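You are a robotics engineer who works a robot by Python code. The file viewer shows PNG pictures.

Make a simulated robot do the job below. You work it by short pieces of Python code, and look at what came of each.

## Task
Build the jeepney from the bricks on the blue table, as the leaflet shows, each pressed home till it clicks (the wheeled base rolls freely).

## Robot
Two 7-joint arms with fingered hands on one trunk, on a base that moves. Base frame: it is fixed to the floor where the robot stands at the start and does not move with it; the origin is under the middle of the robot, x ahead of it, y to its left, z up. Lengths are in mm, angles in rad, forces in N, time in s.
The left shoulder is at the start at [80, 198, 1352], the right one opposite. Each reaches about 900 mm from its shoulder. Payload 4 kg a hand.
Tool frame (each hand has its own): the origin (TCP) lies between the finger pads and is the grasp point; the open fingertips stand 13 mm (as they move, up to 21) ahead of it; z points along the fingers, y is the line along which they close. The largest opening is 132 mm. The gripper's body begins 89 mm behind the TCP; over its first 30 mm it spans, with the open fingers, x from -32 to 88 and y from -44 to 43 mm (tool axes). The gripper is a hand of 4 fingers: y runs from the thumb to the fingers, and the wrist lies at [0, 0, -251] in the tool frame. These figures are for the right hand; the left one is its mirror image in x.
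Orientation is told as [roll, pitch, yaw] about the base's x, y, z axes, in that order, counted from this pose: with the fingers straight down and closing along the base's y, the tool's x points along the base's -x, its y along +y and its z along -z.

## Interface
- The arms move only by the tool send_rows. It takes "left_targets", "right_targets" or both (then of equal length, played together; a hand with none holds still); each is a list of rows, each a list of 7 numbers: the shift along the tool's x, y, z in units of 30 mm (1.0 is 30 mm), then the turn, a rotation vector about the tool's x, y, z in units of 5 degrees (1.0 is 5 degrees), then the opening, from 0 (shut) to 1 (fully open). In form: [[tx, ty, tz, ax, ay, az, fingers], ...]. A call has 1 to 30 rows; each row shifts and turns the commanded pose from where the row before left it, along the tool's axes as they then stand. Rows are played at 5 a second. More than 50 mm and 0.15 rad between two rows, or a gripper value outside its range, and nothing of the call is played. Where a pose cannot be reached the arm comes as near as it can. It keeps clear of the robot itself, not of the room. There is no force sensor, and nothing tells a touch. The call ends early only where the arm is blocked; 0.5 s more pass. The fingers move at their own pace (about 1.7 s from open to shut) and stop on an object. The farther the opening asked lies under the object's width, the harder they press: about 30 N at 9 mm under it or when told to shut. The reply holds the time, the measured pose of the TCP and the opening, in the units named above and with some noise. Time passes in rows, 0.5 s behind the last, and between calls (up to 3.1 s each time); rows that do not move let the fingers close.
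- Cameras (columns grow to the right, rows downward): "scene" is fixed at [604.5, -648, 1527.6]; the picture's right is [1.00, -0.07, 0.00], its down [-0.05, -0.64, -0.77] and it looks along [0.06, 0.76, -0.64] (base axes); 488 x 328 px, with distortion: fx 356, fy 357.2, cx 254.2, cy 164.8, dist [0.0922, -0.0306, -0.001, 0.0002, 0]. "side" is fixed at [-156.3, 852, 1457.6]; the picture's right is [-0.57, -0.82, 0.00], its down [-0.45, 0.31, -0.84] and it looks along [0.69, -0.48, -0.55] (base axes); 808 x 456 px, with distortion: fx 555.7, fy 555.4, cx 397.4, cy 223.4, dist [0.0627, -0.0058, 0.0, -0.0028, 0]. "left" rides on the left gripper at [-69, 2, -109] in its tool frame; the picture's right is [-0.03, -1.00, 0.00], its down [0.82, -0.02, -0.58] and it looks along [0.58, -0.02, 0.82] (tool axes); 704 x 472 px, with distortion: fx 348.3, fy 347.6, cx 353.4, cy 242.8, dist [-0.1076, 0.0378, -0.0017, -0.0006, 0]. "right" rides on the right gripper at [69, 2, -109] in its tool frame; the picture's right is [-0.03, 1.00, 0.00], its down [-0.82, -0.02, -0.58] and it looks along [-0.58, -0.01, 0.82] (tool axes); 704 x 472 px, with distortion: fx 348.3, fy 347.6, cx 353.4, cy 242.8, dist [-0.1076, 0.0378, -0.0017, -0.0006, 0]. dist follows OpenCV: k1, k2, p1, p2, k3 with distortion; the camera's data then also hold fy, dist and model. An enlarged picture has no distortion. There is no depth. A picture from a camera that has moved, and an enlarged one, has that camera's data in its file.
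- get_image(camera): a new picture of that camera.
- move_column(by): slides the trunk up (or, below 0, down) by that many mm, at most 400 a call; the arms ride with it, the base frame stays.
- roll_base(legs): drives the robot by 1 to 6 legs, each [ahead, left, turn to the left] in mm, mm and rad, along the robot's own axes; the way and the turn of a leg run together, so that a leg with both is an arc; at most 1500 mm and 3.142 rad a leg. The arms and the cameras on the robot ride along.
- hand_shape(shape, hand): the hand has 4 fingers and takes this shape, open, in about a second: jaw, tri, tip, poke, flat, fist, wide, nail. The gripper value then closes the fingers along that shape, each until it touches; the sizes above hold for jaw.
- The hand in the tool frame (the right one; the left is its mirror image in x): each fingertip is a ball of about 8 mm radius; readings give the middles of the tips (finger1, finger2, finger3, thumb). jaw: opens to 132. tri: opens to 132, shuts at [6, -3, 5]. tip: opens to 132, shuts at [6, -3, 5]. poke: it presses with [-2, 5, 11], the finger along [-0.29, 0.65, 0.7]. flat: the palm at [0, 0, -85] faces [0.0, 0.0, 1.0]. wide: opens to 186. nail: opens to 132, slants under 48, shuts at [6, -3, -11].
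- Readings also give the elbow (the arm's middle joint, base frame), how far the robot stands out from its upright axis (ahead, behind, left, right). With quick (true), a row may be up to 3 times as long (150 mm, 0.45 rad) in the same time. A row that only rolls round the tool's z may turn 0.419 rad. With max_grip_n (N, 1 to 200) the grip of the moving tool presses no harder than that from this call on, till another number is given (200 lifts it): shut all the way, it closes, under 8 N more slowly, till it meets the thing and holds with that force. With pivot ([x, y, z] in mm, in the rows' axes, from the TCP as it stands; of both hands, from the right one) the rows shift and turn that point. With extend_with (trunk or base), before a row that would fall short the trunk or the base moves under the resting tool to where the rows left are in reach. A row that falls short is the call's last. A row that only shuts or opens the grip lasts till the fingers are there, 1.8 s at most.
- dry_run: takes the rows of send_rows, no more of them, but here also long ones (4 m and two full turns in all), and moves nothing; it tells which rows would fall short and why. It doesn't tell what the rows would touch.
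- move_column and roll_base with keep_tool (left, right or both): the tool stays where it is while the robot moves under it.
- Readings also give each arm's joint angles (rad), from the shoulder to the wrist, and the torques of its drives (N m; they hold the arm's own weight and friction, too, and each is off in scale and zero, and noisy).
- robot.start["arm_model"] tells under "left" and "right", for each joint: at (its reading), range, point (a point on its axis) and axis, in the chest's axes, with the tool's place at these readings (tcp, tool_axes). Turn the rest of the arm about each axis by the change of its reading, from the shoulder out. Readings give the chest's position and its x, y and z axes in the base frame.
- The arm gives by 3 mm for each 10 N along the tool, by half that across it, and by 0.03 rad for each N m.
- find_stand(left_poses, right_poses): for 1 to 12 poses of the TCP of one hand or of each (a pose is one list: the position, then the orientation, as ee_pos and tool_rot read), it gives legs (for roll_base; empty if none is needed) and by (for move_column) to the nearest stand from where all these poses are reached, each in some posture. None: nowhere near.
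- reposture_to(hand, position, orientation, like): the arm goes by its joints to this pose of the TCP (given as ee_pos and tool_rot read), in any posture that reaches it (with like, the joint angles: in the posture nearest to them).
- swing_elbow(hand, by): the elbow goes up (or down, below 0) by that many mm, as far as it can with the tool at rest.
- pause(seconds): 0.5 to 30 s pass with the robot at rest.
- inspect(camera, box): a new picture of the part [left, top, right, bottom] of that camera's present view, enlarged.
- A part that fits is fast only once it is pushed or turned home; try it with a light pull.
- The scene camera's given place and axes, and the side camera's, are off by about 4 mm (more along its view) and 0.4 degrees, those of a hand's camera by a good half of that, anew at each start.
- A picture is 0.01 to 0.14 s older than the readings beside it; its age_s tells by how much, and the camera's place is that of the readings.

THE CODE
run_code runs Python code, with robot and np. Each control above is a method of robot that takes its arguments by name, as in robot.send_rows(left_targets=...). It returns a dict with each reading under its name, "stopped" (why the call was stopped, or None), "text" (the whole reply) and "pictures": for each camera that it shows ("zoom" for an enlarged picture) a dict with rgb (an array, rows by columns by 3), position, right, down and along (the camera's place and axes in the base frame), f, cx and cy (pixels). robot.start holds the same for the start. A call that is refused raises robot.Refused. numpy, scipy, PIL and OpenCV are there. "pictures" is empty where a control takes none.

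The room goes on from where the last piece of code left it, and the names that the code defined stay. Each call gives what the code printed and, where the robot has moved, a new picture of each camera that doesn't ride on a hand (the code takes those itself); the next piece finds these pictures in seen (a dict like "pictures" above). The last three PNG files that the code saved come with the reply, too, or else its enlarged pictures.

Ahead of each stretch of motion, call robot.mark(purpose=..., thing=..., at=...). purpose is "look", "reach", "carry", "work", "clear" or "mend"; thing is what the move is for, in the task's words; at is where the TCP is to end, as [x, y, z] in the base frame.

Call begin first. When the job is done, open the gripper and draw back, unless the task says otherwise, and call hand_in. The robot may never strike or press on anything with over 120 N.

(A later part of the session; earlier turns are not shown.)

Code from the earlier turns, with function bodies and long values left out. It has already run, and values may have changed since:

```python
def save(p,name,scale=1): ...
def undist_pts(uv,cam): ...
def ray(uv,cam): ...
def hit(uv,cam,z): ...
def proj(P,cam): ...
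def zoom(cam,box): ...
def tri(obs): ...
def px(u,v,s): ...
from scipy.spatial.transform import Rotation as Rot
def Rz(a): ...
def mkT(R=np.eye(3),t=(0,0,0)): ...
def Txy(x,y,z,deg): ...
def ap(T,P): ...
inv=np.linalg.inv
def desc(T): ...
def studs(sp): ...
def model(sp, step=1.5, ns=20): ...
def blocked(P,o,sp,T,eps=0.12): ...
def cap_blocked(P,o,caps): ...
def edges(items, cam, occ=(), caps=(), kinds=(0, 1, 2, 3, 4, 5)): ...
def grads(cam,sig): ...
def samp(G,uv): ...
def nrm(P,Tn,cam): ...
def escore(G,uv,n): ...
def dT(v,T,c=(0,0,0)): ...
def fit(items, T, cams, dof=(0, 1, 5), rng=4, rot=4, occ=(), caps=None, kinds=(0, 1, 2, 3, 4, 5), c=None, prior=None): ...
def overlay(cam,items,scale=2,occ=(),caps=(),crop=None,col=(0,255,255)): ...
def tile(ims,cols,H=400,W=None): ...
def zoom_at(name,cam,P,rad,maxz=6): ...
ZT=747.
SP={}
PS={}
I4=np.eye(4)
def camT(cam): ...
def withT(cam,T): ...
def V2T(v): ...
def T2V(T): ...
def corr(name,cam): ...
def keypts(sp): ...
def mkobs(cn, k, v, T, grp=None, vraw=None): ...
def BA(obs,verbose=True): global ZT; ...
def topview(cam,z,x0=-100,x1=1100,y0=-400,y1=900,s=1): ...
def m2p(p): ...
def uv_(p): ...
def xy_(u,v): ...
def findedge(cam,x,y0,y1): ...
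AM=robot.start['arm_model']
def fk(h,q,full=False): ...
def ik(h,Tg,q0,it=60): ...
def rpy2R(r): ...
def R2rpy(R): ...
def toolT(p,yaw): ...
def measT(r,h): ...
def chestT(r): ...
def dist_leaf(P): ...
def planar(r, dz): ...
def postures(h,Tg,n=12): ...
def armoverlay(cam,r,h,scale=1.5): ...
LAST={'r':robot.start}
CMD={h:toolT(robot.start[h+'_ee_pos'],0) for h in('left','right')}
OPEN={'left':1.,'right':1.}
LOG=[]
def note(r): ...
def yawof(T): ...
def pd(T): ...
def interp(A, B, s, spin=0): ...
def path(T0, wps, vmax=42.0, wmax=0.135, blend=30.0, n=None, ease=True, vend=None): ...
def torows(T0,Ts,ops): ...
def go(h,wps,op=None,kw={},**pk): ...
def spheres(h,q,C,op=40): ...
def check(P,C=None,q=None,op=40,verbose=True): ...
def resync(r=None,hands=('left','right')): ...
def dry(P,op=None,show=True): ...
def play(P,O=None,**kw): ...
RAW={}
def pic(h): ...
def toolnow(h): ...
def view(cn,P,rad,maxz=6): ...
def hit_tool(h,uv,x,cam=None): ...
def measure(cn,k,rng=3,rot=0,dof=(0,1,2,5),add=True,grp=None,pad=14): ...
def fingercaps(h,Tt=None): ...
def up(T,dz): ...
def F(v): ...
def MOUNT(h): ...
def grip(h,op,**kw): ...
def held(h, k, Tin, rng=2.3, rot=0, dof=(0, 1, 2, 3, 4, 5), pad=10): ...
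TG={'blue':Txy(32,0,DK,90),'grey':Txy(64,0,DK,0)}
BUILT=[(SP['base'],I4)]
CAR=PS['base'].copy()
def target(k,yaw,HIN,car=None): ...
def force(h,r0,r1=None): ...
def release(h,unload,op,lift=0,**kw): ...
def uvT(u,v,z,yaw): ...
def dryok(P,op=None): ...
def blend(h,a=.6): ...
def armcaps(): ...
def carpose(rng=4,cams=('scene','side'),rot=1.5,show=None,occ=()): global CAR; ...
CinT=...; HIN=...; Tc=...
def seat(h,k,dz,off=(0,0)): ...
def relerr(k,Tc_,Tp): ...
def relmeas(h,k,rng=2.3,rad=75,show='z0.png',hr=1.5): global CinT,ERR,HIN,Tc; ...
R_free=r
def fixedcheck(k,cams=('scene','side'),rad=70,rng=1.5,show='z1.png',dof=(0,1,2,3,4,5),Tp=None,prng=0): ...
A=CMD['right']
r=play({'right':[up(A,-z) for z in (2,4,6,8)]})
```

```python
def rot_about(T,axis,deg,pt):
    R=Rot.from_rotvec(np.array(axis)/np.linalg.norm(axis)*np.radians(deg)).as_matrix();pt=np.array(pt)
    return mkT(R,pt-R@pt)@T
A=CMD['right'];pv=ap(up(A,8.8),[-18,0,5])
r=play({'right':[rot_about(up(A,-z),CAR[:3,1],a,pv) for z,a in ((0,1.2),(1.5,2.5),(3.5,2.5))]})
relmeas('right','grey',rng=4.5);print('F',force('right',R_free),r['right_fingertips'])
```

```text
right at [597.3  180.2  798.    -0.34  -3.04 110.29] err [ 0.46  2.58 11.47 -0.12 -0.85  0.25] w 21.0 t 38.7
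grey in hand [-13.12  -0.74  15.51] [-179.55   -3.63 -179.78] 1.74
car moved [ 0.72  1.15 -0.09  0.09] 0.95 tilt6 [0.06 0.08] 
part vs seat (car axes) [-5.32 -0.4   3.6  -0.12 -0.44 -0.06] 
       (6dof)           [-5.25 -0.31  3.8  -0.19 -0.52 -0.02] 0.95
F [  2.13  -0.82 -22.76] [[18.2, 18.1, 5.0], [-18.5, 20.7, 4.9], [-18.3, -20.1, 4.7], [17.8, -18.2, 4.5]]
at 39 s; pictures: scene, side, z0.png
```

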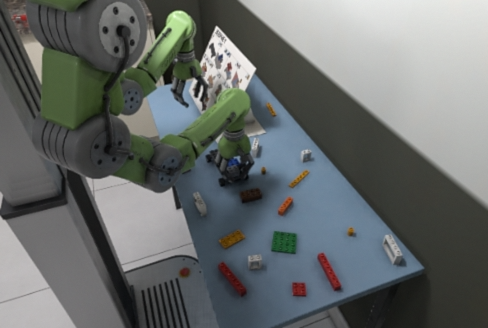

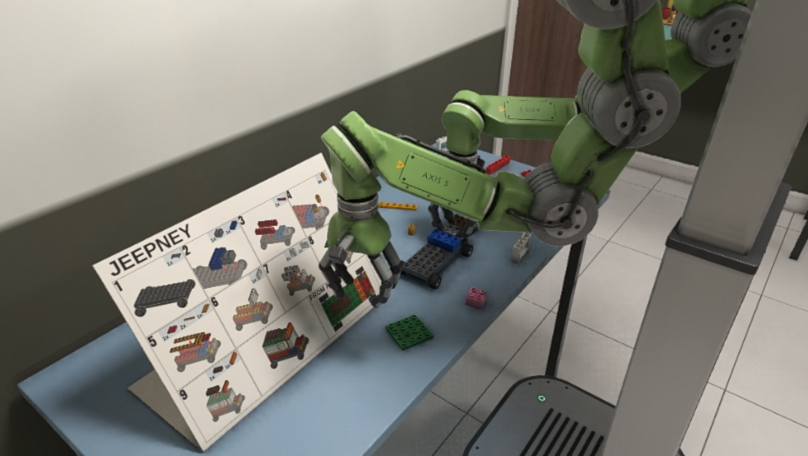

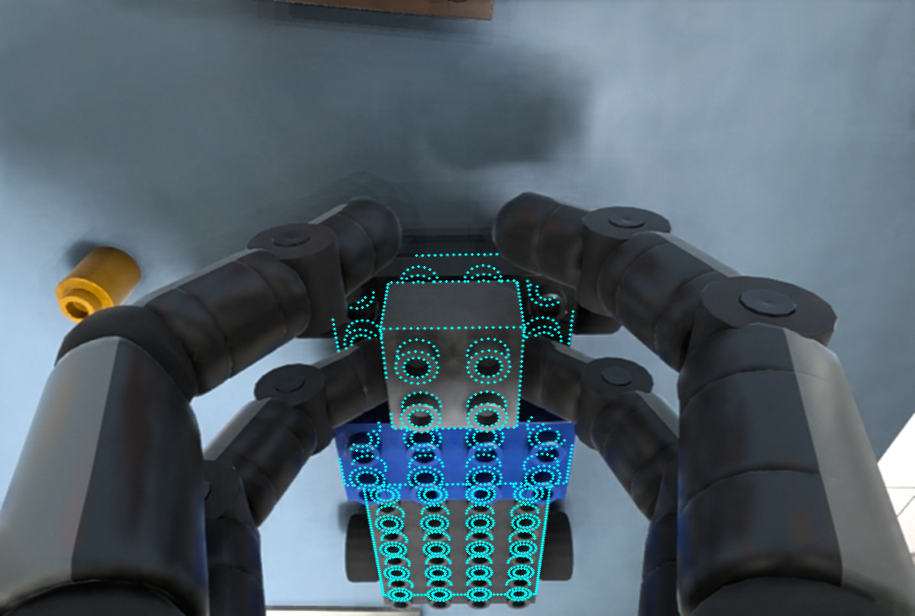

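```python
def flat(T,z=None):
    d=desc(T);return Txy(d[0],d[1],d[2] if z is None else z,d[5])
def relmeas(h,k,rng=3.8,rad=75,show='z0.png',hr=1.5,eng=False):
    global HIN,CinT,ERR,Tc
    HIN,im1=held(h,k,HIN,rng=hr)
    Tt=toolnow(h);cc=TG[k][:3,3]
    if eng:
        p=(Tt@HIN)[:3,3];T0=CAR.copy();T0[:2,3]+=(p-ap(CAR,cc))[:2]
    else: T0=CAR
    v,vr=view(h,ap(T0,cc),rad);caps=[fingercaps(h,Tt)];occ=[(SP[k],Tt@HIN)]
    T,s=fit(BUILT,T0,[v],dof=(0,1,5),rng=rng,rot=0,occ=occ,caps=caps,c=cc)
    if s<1.1:
        T2,s2=fit(BUILT,T0,[v],dof=(0,1,5),rng=9,rot=0,occ=occ,caps=caps,c=cc)
        if s2>s: T=T2
    T,s=fit(BUILT,T,[v],dof=(0,1,2,5),rng=0,occ=occ,caps=caps,c=cc)
    T6,s6=fit(BUILT,T,[v],dof=(0,1,2,3,4,5),rng=0,occ=occ,caps=caps,c=cc)
    print('car moved',T2V(inv(CAR)@T)[[0,1,2,5]],round(s,2),'tilt6',T2V(inv(CAR)@T6)[3:5],'\npart vs seat (car axes)',relerr(k,T,Tt@HIN),'\n       (6dof)          ',relerr(k,T6,Tt@HIN),round(s6,2))
    T=interp(T,T6,.6);ERR=relerr(k,T,Tt@HIN)
    if show: save(overlay(v,[(sp,T@Tr) for sp,Tr in BUILT]+occ,1.3,caps=caps[0]),show)
    CinT=inv(Tt)@T;Tc=T
relmeas('right','grey',eng=True)
save(view('scene',ap(CAR,[64,0,45]),30)[0],'z1.png',2)
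```

```text
grey in hand [-13.09  -0.77  15.48] [-179.61   -3.65 -179.77] 1.69
car moved [-4.61  0.97  1.17  0.  ] 1.61 tilt6 [ 0.03 -0.05] 
part vs seat (car axes) [ 0.05 -0.1   2.38 -0.06 -0.47  0.02] 
       (6dof)           [-0.07 -0.1   2.23 -0.09 -0.42  0.02] 1.61
at 39 s; pictures: z0.png, z1.png
```

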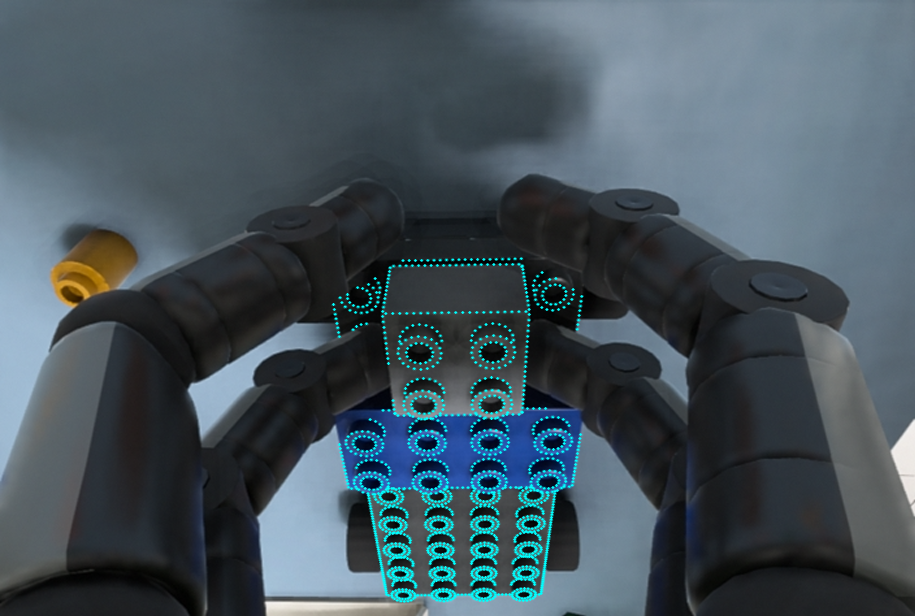

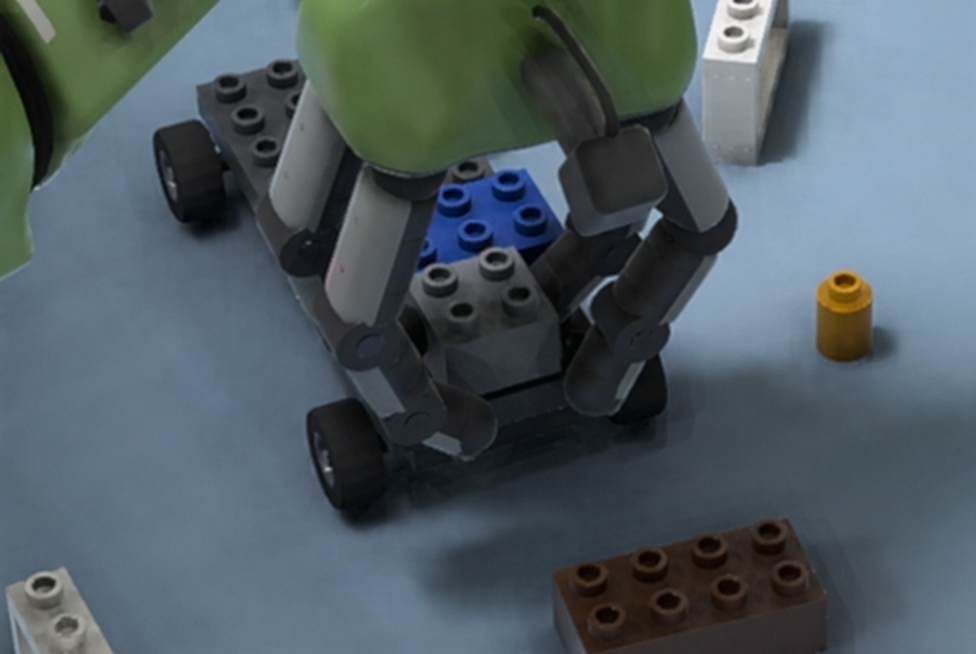

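```python
def cmd_for(h,Tin_car):
    # commanded pose that brings the tool to a pose given in the car frame (hand unloaded)
    return CMD[h]@CinT@Tin_car
A=up(CMD['right'],11.3)
r=play({'right':[up(CMD['right'],6),A,A,A]},{'right':[20,20,42,42]})
relmeas('right','grey',eng=True,show=None)
Pz=lambda z: cmd_for('right',toolT([63+18,0,32+19.2+11.5+z],180))
A=CMD['right']
P=[up(A,12),up(A,24),Pz(14),Pz(12),Pz(11),Pz(8),Pz(4)]
r=play({'right':P},{'right':[42,42,0]});R_free=r;print(r['right_fingertips'])
def carmeas(h,items=None,rng=3.8,rad=75,cc=(0,0,40),occ=(),show='z0.png',T0=None):
    global CinT,Tc
    items=items or BUILT;Tt=toolnow(h);T0=CAR if T0 is None else T0;v,vr=view(h,ap(T0,cc),rad);caps=[fingercaps(h,Tt)]
    T,s=fit(items,T0,[v],dof=(0,1,5),rng=rng,rot=0,caps=caps,c=cc)
    if s<1.1:
        T2,s2=fit(items,T0,[v],dof=(0,1,5),rng=9,rot=0,caps=caps,c=cc)
        if s2>s: T=T2
    T,s=fit(items,T,[v],dof=(0,1,2,5),rng=0,caps=caps,c=cc)
    T6,s6=fit(items,T,[v],dof=(0,1,2,3,4,5),rng=0,caps=caps,c=cc);T=interp(T,T6,.6)
    CinT=inv(Tt)@T;Tc=T;print('car moved',T2V(inv(CAR)@T),round(s6,2),'tool in car',pd(inv(CinT)))
    if show: save(overlay(v,[(sp,T@Tr) for sp,Tr in items],1.3,caps=caps[0]),show)
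carpose(rng=6);carmeas('right',BUILT+[(SP['grey'],up(TG['grey'],2.3))],cc=(64,0,50))
```

```text
right at [597.6  175.5  798.4   -0.11  -2.29 110.29] err [ 0.76 -2.12  0.57  0.11 -0.1   0.25] w 39.5 t 40.6
grey in hand [-13.18  -1.24  15.01] [-179.81   -2.81 -179.75] 1.77
car moved [-0.5   1.69 -0.07 -0.16] 1.61 tilt6 [-0.14 -0.15] 
part vs seat (car axes) [ 0.05  0.03  2.86 -0.2  -0.47  0.05] 
       (6dof)           [-0.34  0.05  2.36 -0.06 -0.32  0.05] 1.63
right at [600.5  173.   816.5   -0.17   0.   109.95] err [ 1.5  -1.89  0.95 -0.03 -0.23  0.22] w 11.7 t 42.8
[[18.1, 10.3, 4.0], [-18.1, 24.3, 5.3], [-18.4, -25.0, 4.6], [17.6, -7.4, 4.2]]
car [571.86 249.63 -69.51] moved [-0.62  0.88  0.32] 1.29
car moved [-0.49  1.51  0.61 -0.01 -0.1  -0.01] 1.43 tool in car [ 82.02  -1.81  66.87  -0.18  -0.08 179.56]
at 43 s; pictures: scene, side, z0.png
```

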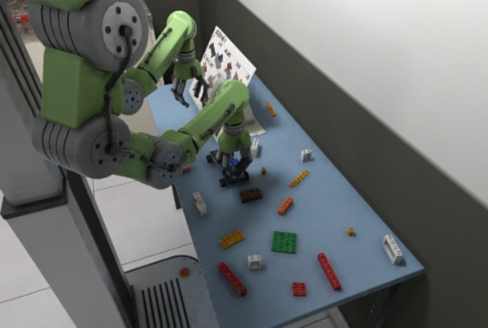

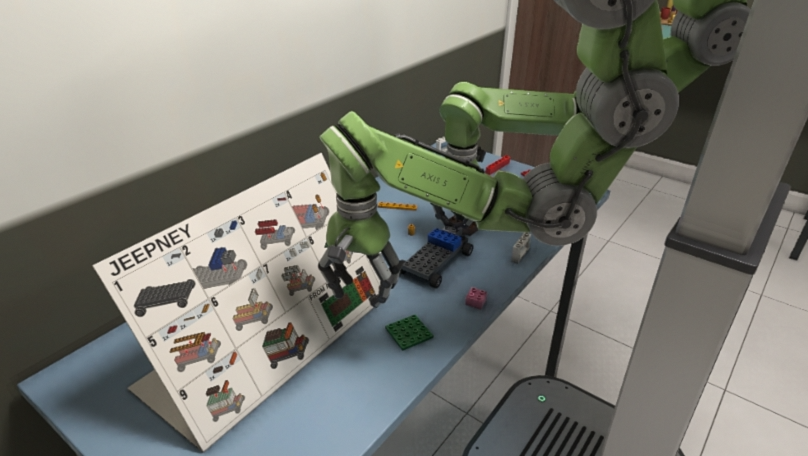

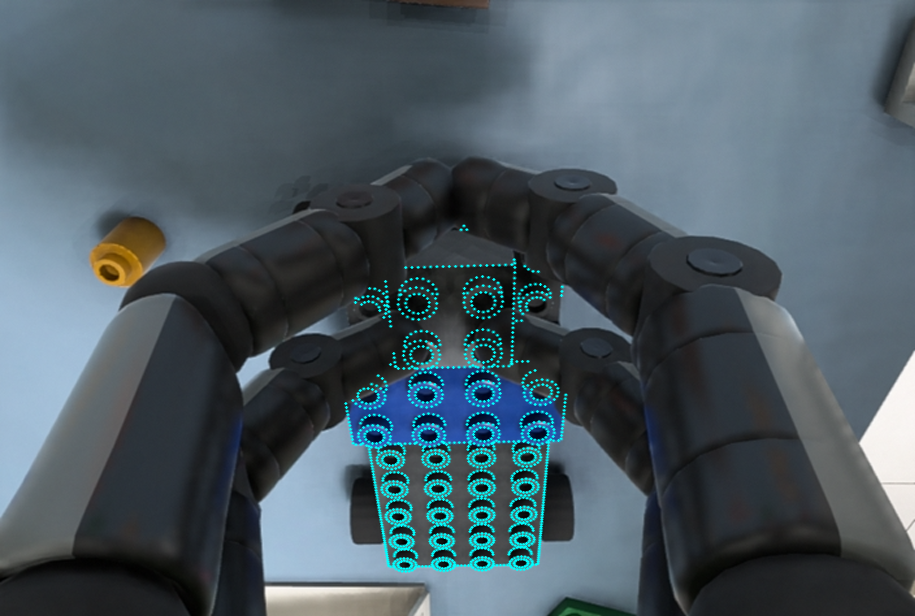

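```python
r=note(robot.pause(seconds=0.5));print(r['right_fingertips'],r['right_gripper_width'],force('right',LOG[-3]))
save(view('left',ap(CAR,[64,0,55]),40)[0],'z1.png',1.4)
save(view('right',ap(CAR,[64,0,55]),35)[0],'z2.png',1.4)
```

```text
[[17.9, 6.5, 5.4], [-18.4, 13.1, 2.4], [-18.1, -12.6, 2.8], [18.2, -3.0, 3.6]] 4.5 [-1.43 -1.92  0.56]
at 44 s; pictures: scene, side, z1.png, z2.png
```

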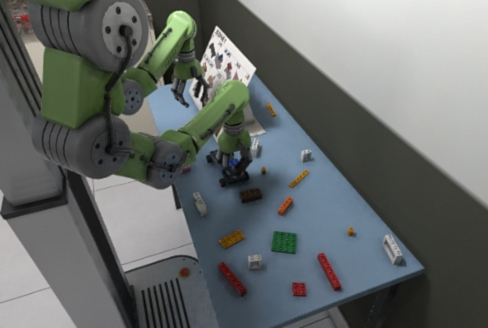

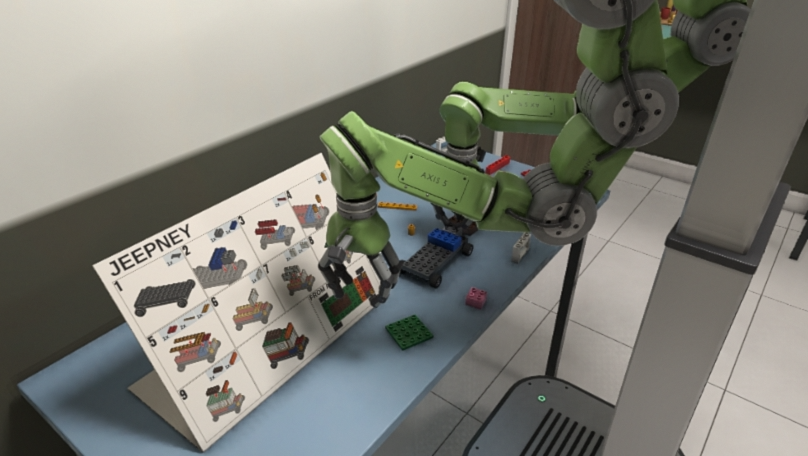

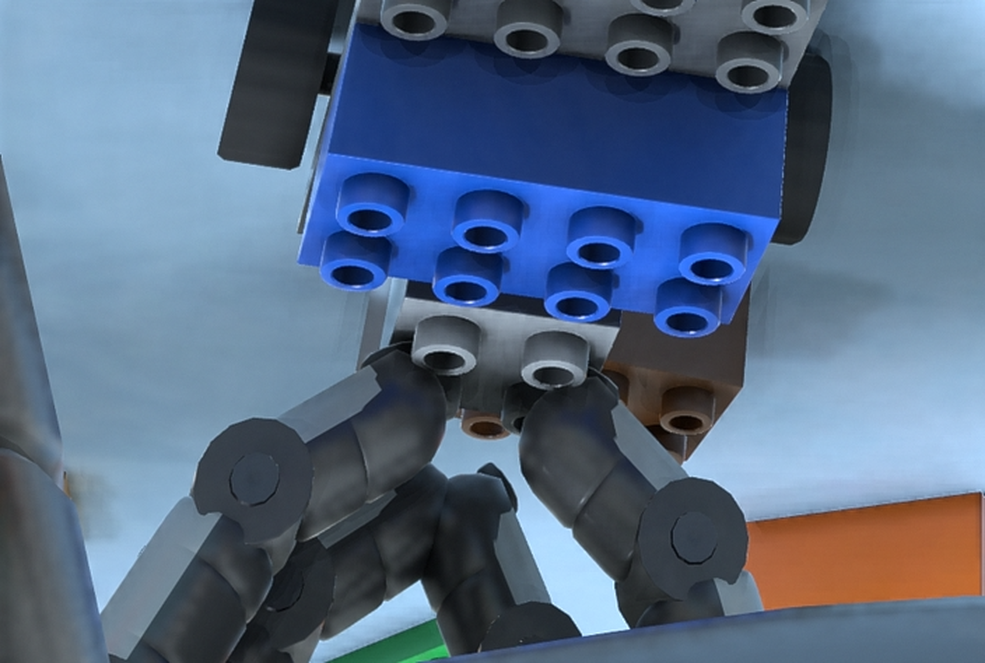

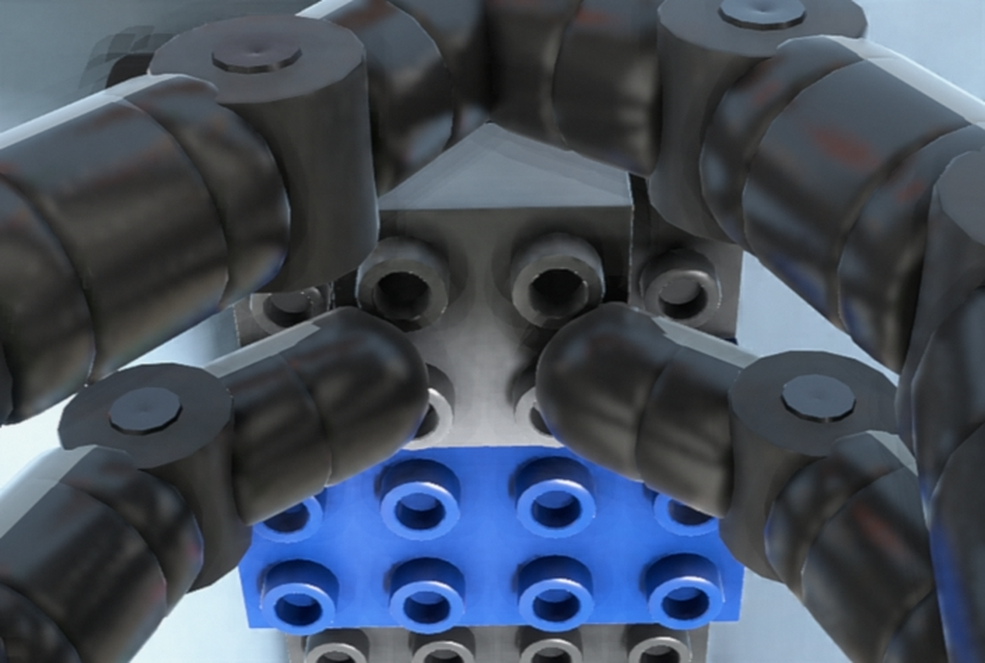

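```python
R_free=LAST['r']
A=CMD['right'];r=play({'right':[up(A,-z) for z in (3,6,8.5,10.5)]});print('F',force('right',R_free),r['right_fingertips'])
def seated(k,cams,items=None,rad=45,z0=1.,show='z0.png',T0=None):
    # pose of a placed part against the rest of the car, from several cameras, each on its own
    caps=armcaps();ims=[];items=items or [b for b in BUILT if b[1] is not TG[k]];T0=CAR if T0 is None else T0
    for c in cams:
        v=view(c,ap(T0@TG[k],[0,0,SP[k][2]/2]),rad)[0];cc=TG[k][:3,3]
        T,s=fit(items+[(SP[k],up(TG[k],z0))],T0,[v],rng=3.8,rot=0,caps=[caps],c=cc)
        T,s=fit(items,T,[v],dof=(0,1,2,5),rng=0,caps=[caps],c=cc,occ=[(SP[k],T@up(TG[k],z0))])
        best=None
        for z in (0,1.5,3):
            Tp,s2=fit([(SP[k],I4)],T@up(TG[k],z),[v],dof=(2,3,4),rng=0,occ=[(sp,T@Tr) for sp,Tr in items],caps=[caps],c=(0,0,0))
            if best is None or s2>best[1]: best=(Tp,s2)
        Tp,s2=best;print(c,'car',round(s,2),k,'z,tilt',relerr(k,T,Tp)[2:5],round(s2,2))
        ims.append(overlay(v,[(sp,T@Tr) for sp,Tr in items]+[(SP[k],Tp)],1.3,caps=caps))
    if show: save(tile(ims,len(ims),440,660),show)
seated('grey',('right','left','scene'))
```

```text
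right at [599.8  175.2  813.8   -0.46  -0.69 110.12] err [ 0.8   0.31  8.75 -0.31 -0.92  0.39] w 4.2 t 44.9
F [  4.11   2.12 -21.17] [[17.9, 6.5, 5.4], [-18.2, 14.5, 2.7], [-18.1, -12.6, 2.8], [18.2, -3.0, 3.6]]
Traceback (most recent call last):
  File "code52", line 17, in <module>
    seated('grey',('right','left','scene'))
    ~~~~~~^^^^^^^^^^^^^^^^^^^^^^^^^^^^^^^^^
  File "code52", line 8, in seated
    T,s=fit(items+[(SP[k],up(TG[k],z0))],T0,[v],rng=3.8,rot=0,caps=[caps],c=cc)
        ~~~^^^^^^^^^^^^^^^^^^^^^^^^^^^^^^^^^^^^^^^^^^^^^^^^^^^^^^^^^^^^^^^^^^^^
TypeError: 'int' object is not subscriptable
at 45 s; pictures: scene, side, 390_zoom.png
```

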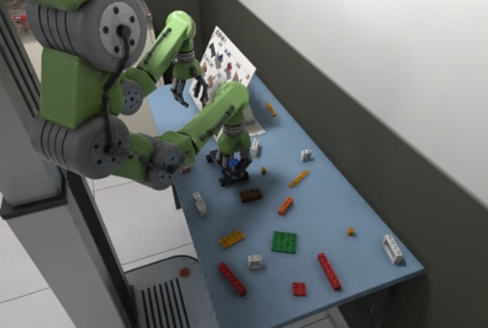

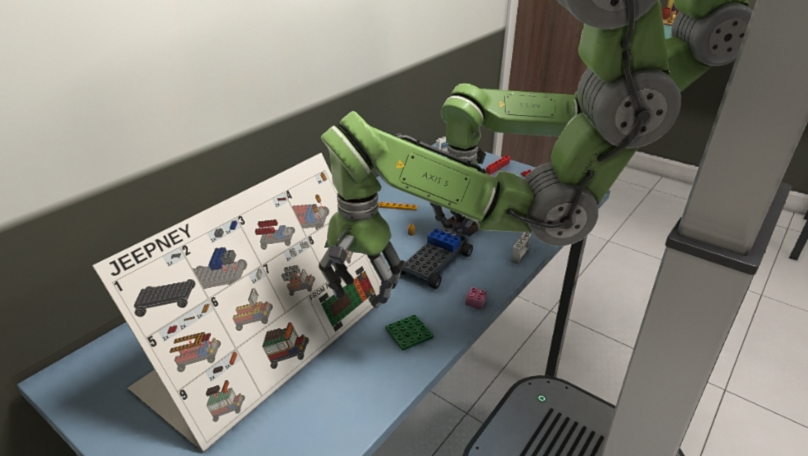

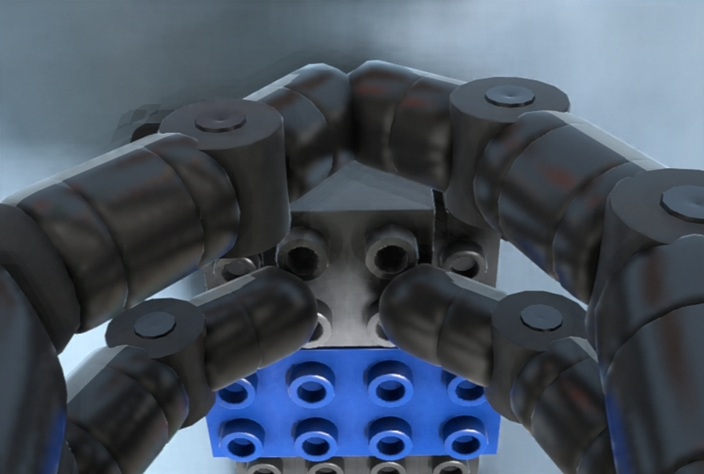

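```python
def cap_blocked(P,o,caps):
    out=np.zeros(len(P),bool);d=o-P;L=np.linalg.norm(d,axis=1,keepdims=True);d=d/L
    for c,r in caps:
        if np.linalg.norm(c-o)<r+32: continue
        t=((c-P)*d).sum(1).clip(0,L[:,0]); out|=np.linalg.norm(P+d*t[:,None]-c,axis=1)<r
    return out
seated('grey',('right','left','scene'))
save(view('left',ap(CAR,[64,0,55]),40)[0],'z1.png',1.4)
```

```text
right car 1.46 grey z,tilt [-0.15  0.21 -0.09] 1.08
left car 1.58 grey z,tilt [-0.3   0.44  0.29] 1.48
scene car 1.16 grey z,tilt [-0.29 -0.26  0.43] 1.09
at 45 s; pictures: z0.png, z1.png
```

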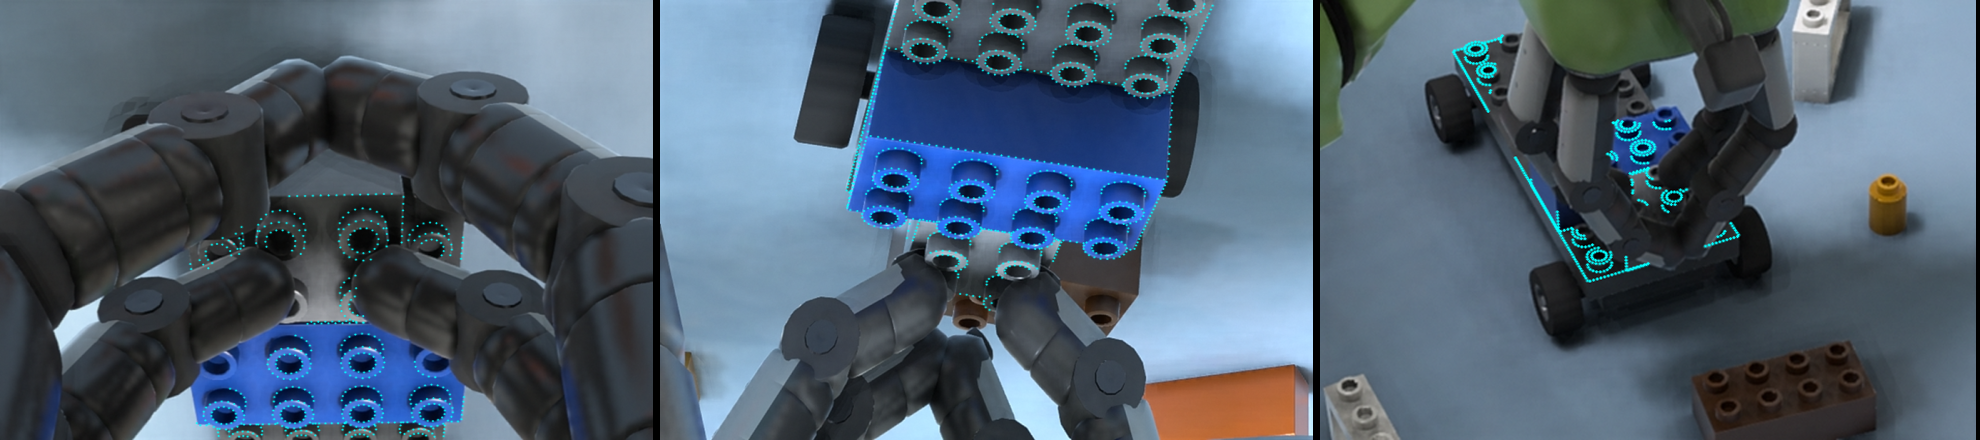

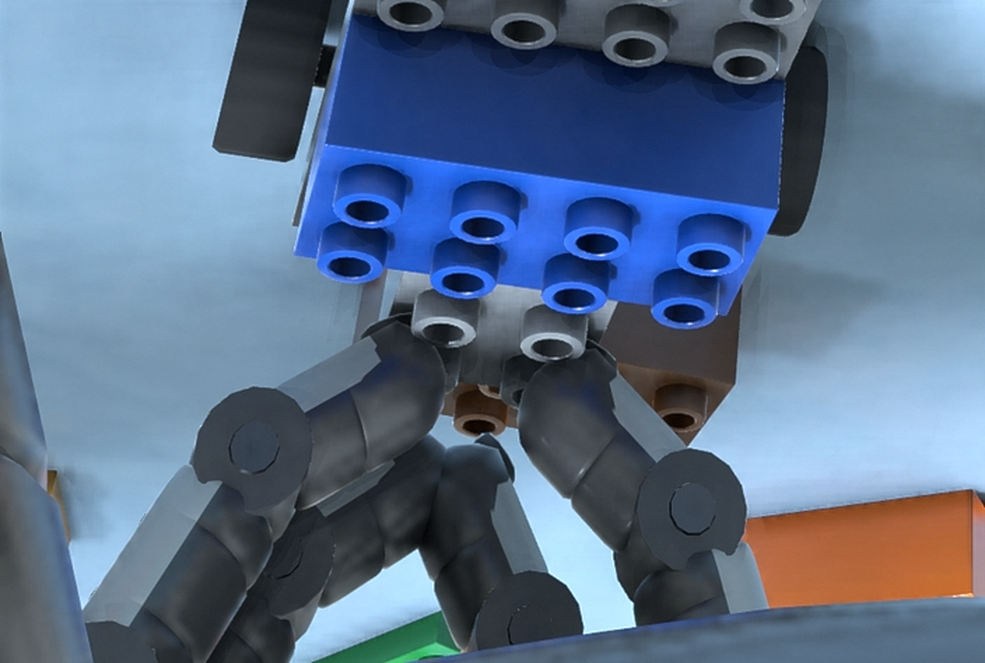

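```python
BUILT.append((SP['grey'],TG['grey']))
def pose6(T): return F(np.r_[T[:3,3],R2rpy(T[:3,:3])])
def gp(k,z=21,yaw=None,dx=0):
    a=desc(PS[k])[5] if yaw is None else yaw;return toolT([PS[k][0,3],PS[k][1,3],ZT+z],a)@mkT(t=(dx,0,0))
A=up(CMD['right'],70)
for k,yaw,z in (('redA',124.6,21),('redB',102.7,21),('y24',120.3,14),('w2b',4,40),('w2b',184,40),('w4a',113.3,40),('r22',84,14),('lampB',20,21),('w4c',94,40),('y6a',46,14)):
    G=gp(k,z,yaw);p=path(CMD['right'],[A,up(G,80),G]);print(k,end=' ');dry({'right':p});q=check({'right':p},verbose=False)['right']
    _,pp,_=fk('right',q,True);print('    ',q,pp[2][:2],pp[3][:2])
print(robot.find_stand(right_poses=[pose6(gp('redA',21,124.6)),pose6(gp('redB',21,102.7)),pose6(gp('y24',14,120)),pose6(gp('lampB',21,20)),pose6(toolT(ap(CAR,[-32,24,53]),110))])['text'])
```

```text
redA DRY: right hand would fall short: row 9, 10, 11 (row 9: the arm would meet the robot's body; short by 28.0 mm and 0.017 rad; no clear posture reaches the last pose from here; it does with the base 71.0 mm ahead and 71.0 to the left; it does with the tool turned by [-0.157, 0.209, 0.0] rad about the base axes; with extend_with the robot looks for a place from which the rows are in reach)
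     [ 0.54 -0.97  0.84  1.6   2.59  1.78 -1.39] [ -40.24 -126.79] [ -28.18 -133.9 ]
redB DRY: every row is in reach
     [ 0.4  -0.16  0.87  0.77  2.58  1.79 -0.87] [  53.63 -187.51] [ 179.96 -240.28]
y24 DRY: every row is in reach
     [-0.14 -0.98  0.97  1.45  2.61  1.73 -0.61] [ -59.3  -216.93] [ -25.56 -212.33]
w2b DRY: every row is in reach
     [ 0.33 -0.78  0.81  1.57  2.5   1.96  0.84] [ -32.51 -159.64] [   6.11 -172.91]
w2b DRY: every row is in reach
     [ 0.33 -0.97  1.15  1.31  2.58  1.81 -2.23] [ -52.14 -152.83] [  10.53 -174.43]
w4a DRY: every row is in reach
     [-0.88 -0.87  0.92  1.51  2.53  1.9   0.17] [  -3.28 -296.89] [  25.09 -262.91]
r22 DRY: every row is in reach
     [ 0.53 -0.46  0.95  1.01  2.57  1.81 -0.69] [  14.17 -159.85] [ 109.77 -216.26]
lampB DRY: every row is in reach
     [0.15 0.39 0.39 0.64 2.62 1.7  0.86] [ 141.55 -207.39] [ 283.41 -228.52]
w4c DRY: right hand would fall short: row 17 (row 17: the arm is stretched; short by 13.0 mm and 0.0 rad; the last pose is in reach with the trunk moved by -150.0 mm; with extend_with the robot looks for a place from which the rows are in reach)
     [ 0.29  1.28 -0.33  0.09  2.82  1.21 -0.37] [ 233.02 -244.19] [ 383.86 -289.27]
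y6a DRY: every row is in reach
     [-0.36  0.4   0.36  0.63  2.63  1.68  0.93] [ 140.01 -175.24] [ 273.32 -125.61]
legs: [[150.0, 0.0, 0.0]]
by: 0.0
at 45 s; pictures: scene, side
```

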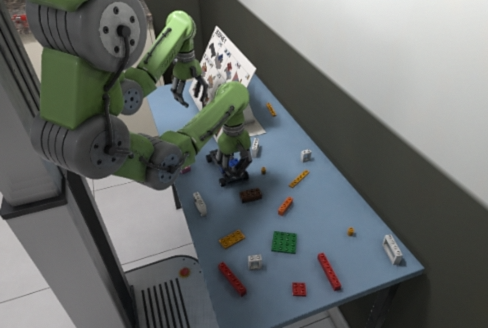

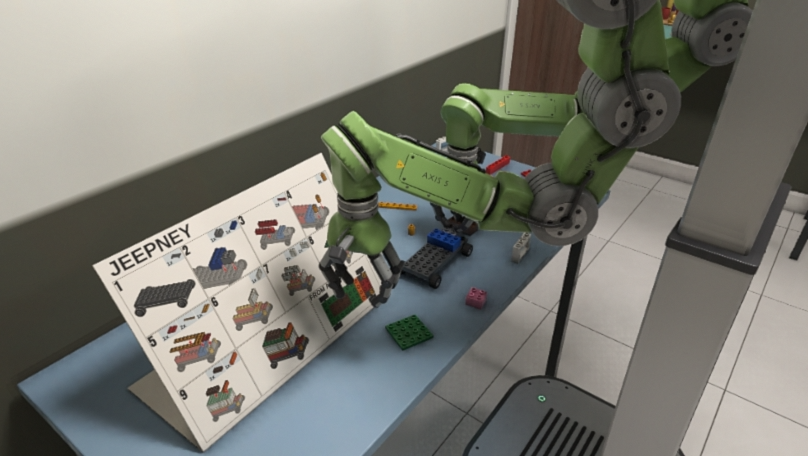

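```python
robot.mark(purpose='clear',thing='grey 2x2 brick',at=F(uvT(200,250,860,110)[:3,3]))
A=up(CMD['right'],9)
P={'right':[up(CMD['right'],5),A]+path(A,[up(A,40),uvT(200,250,860,118)])}
if dry(P): r=play(P,{'right':[0,0,10,36,60]})
G=gp('redA',21,desc(PS['redA'])[5]+180)
robot.mark(purpose='reach',thing='red 1x6 brick',at=F(G[:3,3]))
r=note(robot.hand_shape(shape='jaw',hand='right'));OPEN['right']=1.
r=note(robot.roll_base(legs=[[-60,0,0]]));print(r['robot x, y, heading'],r['chest position'])
def resync2():
    for h in('left','right'): CMD[h]=measT(LAST['r'],h);blend(h,1.)
resync2()
carpose(rng=4.5,show='z1.png')
P={'right':path(CMD['right'],[up(G,55),G],vmax=28)}
q=check(P);dry(P)
_,pp,_=fk('right',q['right'],True);print(pp[2][:2],pp[3][:2])
```

```text
DRY: every row is in reach
right at [668.9   16.7  859.9    0.06   0.   118.2 ] err [ 0.76 -3.78 -0.1   0.06  0.    0.2 ] w 59.2 t 47.3
[217.5, 22.6, 0.306] [214.6, 23.0, 1353.3]
car [574.18 252.16 -69.64] moved [-1.56  3.06 -0.14] 0.53
{'leaf': 385.16, 'wall': 357.76, 'arms': 193.9, 'ik': 0.0, 'j7': 1.28} {'right': array([ 0.4 , -0.92,  1.1 ,  1.27,  2.6 ,  1.75, -1.24])}
DRY: every row is in reach
[ -44.23 -145.96] [  15.67 -171.26]
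at 50 s; pictures: scene, side, z1.png
```

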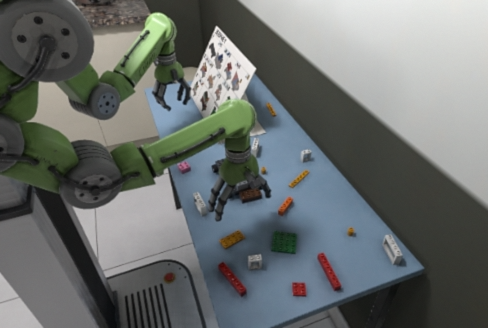

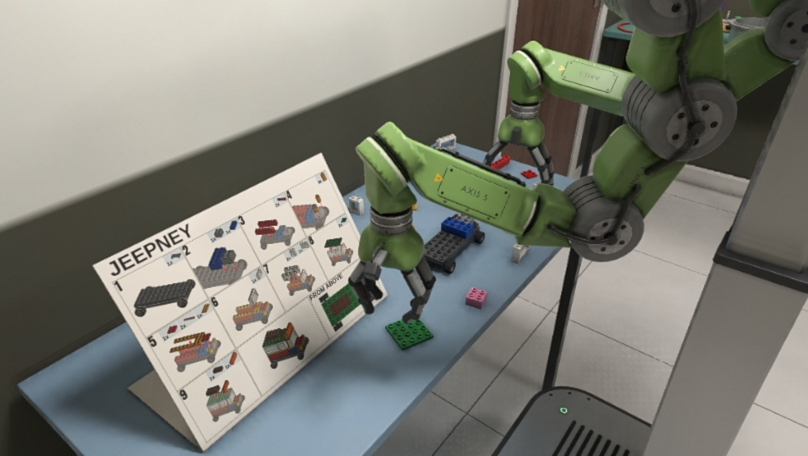

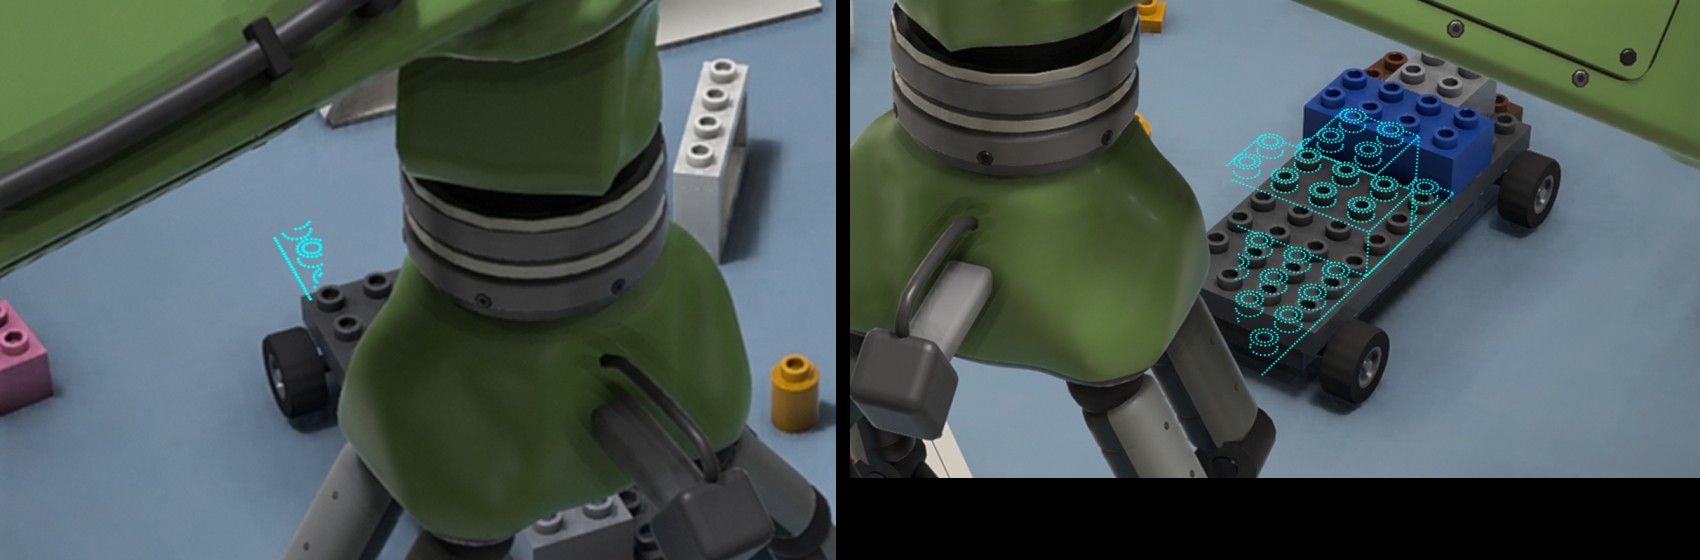

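```python
def findcar(cams=('scene','side'),span=(-40,80),show=None,occ=()):
    global CAR
    caps=armcaps();vs=[view(c,ap(CAR,[np.mean(span),0,45]),110)[0] for c in cams];best=[]
    for dx in np.arange(span[0],span[1],8.):
        T0=CAR@mkT(t=(dx,0,0));tot=0;n=0;xs=np.arange(-4,4,1.);ys=np.arange(-3,3.1,1.)
        off=np.array([[x,y,0] for x in xs for y in ys])
        for v in vs:
            P,Tn,K=edges([(sp,T0@Tr) for sp,Tr in BUILT],v,occ,caps)
            if len(P)<10: continue
            P=P[::3];Tn=Tn[::3];Q=P[None]+(off@T0[:3,:3].T)[:,None]
            tot=tot+escore(grads(v,1.25),proj(Q.reshape(-1,3),v).reshape(len(off),-1,2),nrm(P,Tn,v)).sum(1);n+=len(P)
        if n: i=np.argmax(tot);best.append((tot[i]/n,dx+off[i][0],off[i][1]))
    best.sort(reverse=True);print(np.array(best[:3]))
    CAR=CAR@mkT(t=(best[0][1],best[0][2],0));carpose(rng=1.5,cams=cams,show=show,occ=occ)
findcar(('side','left','right'),show=None);carpose(show='z0.png')
T,im=measure('right','brown',rng=6,rot=6,add=False);save(im,'z1.png');save(RAW['right'],'z2.png',1.5)
```

```text
[[ 0.86 59.    1.  ]
 [ 0.82 60.    1.  ]
 [ 0.71 75.    1.  ]]
car [593.53 194.82 -69.37] moved [-0.07  0.11  0.14] 0.85
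car [591.75 198.18 -69.49] moved [-3.84 -0.38  0.01] 1.53
right brown [1.54 2.24 0.82] [1.53 2.13 0.12 0.82] 1.38
at 50 s; pictures: z0.png, z1.png, z2.png
```

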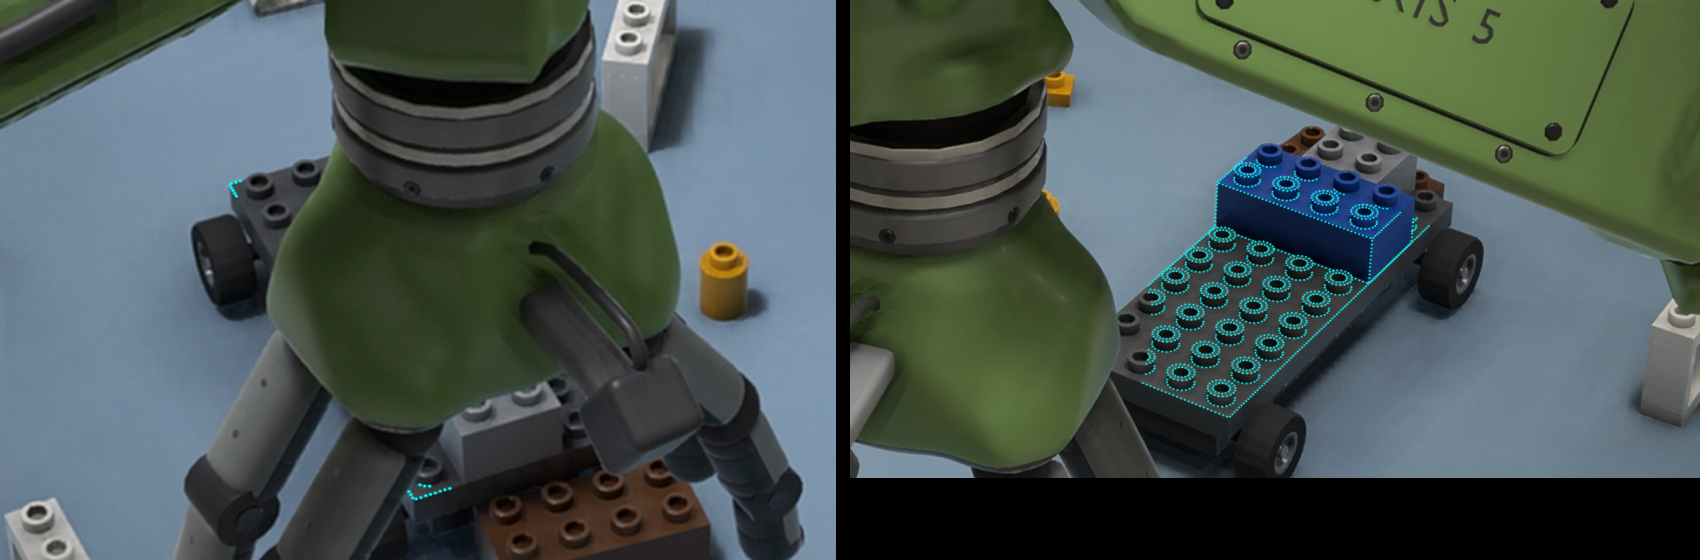

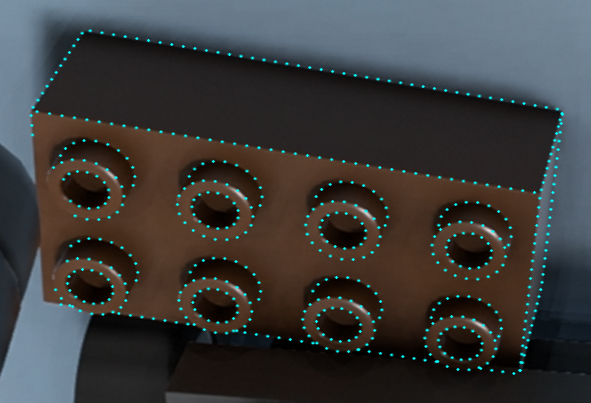

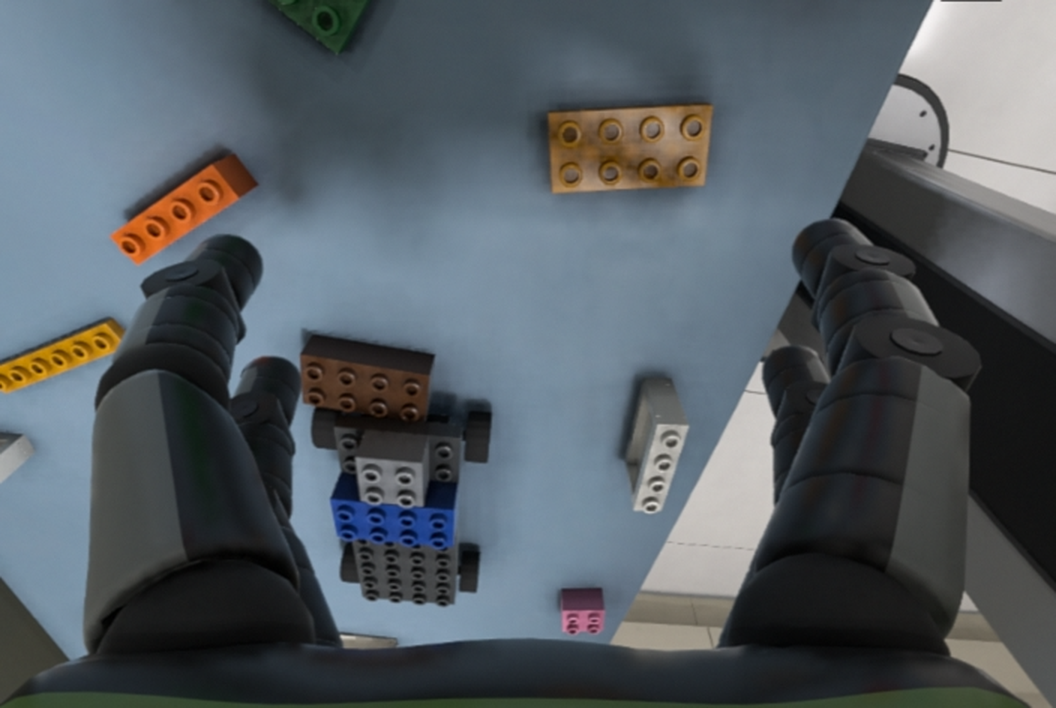

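```python
P={'right':path(CMD['right'],[up(G,55),G],vmax=28)}
r=play(P,{'right':38});print(r['right_joint angles'])
def inhand_guess(h,k,rng=4.5):
    global HIN
    T,im=measure(h,k,rng=rng,add=False);HIN=inv(toolnow(h))@T
    T2,s=None,None
    HIN,im=held(h,k,HIN,rng=0,dof=(0,1,2,5));save(im,'z0.png',.8)
inhand_guess('right','redA')
```

```text
STOPPED: stopped in row 6 (right hand): the arm was blocked (arm near the robot's body); the commanded pose is now the measured one
Traceback (most recent call last):
  File "code57", line 2, in <module>
    r=play(P,{'right':38});print(r['right_joint angles'])
  File "code23", line 11, in play
    resync(r,tuple(P));raise RuntimeError('stopped: '+r['stopped']+str({h:pd(measT(r,h)) for h in P}))
                       ^^^^^^^^^^^^^^^^^^^^^^^^^^^^^^^^^^^^^^^^^^^^^^^^^^^^^^^^^^^^^^^^^^^^^^^^^^^^^^^
RuntimeError: stopped: stopped in row 6 (right hand): the arm was blocked (arm near the robot's body); the commanded pose is now the measured one{'right': array([597.4 , -81.1 , 840.5 ,  -0.06,  -0.63, 121.41])}
at 52 s; pictures: scene, side
```

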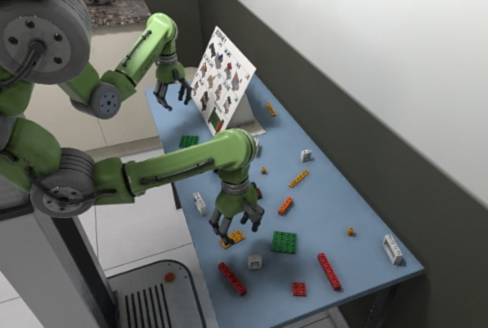

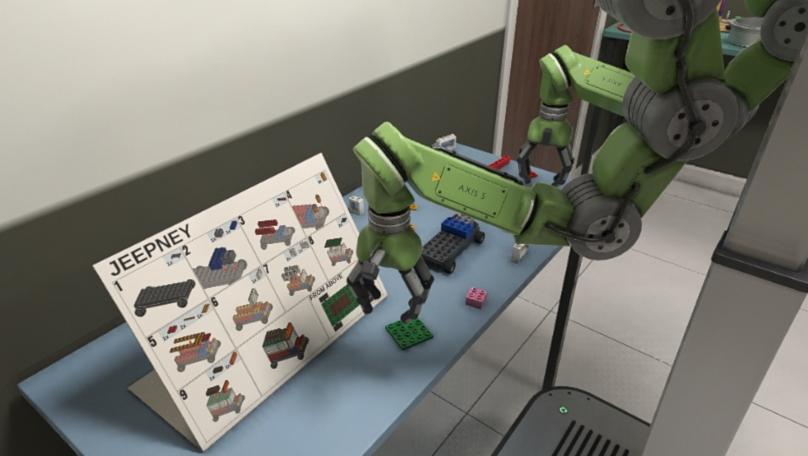

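```python
r=LAST['r'];print(r['right_joint angles'],r['right_elbow'],r['chest position'])
for h,q in (('left',[0.305,-0.735,1.419,1.332,1.138,-2.698,2.0]),('left',[-0.009,-0.771,0.728,1.974,1.0,-2.498,-0.923]),('right',r['right_joint angles']),('left',AM['left']['at']),('right',AM['right']['at']),('left',r['left_joint angles'])):
    _,pp,_=fk(h,q,True);print(h,np.array(q)[:4],'j3',pp[2],'j4',pp[3],'wrist',pp[5])
save(zoom('scene',[0,40,300,240]),'z0.png',2.5)
print(robot.dry_run(right_targets=torows(CMD['right'],[up(G,55),G],[.3,.3]))['text'])
```

```text
[0.079, -0.887, 1.115, 1.477, 2.429, 2.11, -1.04] [296.7, -154.8, 1088.4] [218.4, 23.6, 1349.2]
left [ 0.3  -0.73  1.42  1.33] j3 [ -28.59  163.18 -124.36] j4 [  99.38  203.46 -231.69] wrist [ 376.73  290.8  -132.52]
left [-0.01 -0.77  0.73  1.97] j3 [ -38.19  198.04 -120.22] j4 [  -9.3   197.83 -289.58] wrist [ 288.84  195.16 -215.49]
right [ 0.08 -0.89  1.11  1.48] j3 [ -50.94 -187.8  -106.13] j4 [  22.04 -193.56 -261.5 ] wrist [ 328.35 -217.82 -256.08]
left [ 0.45 -0.72  1.53  1.16] j3 [ -21.  149. -126.] j4 [ 110.9  212.4 -216. ] wrist [ 377.   340.4 -131.2]
right [-0.58 -0.81  1.33  1.54] j3 [ -23.4 -264.4 -115.6] j4 [  72.7 -202.1 -243.6] wrist [ 312.7  -46.3 -131.5]
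left [ 0.68 -0.41  0.6   1.8 ] j3 [  27.18  155.67 -154.07] j4 [  80.56  198.32 -311.71] wrist [ 308.89  381.16 -217.8 ]
every row is in reach
right fingertips at the last pose, as now bent (base frame): [[568.0, -192.0, 765.0], [547.0, -163.0, 765.0], [592.0, -132.0, 764.0], [615.0, -160.0, 764.0]]
at 52 s; pictures: scene, side, z0.png
```

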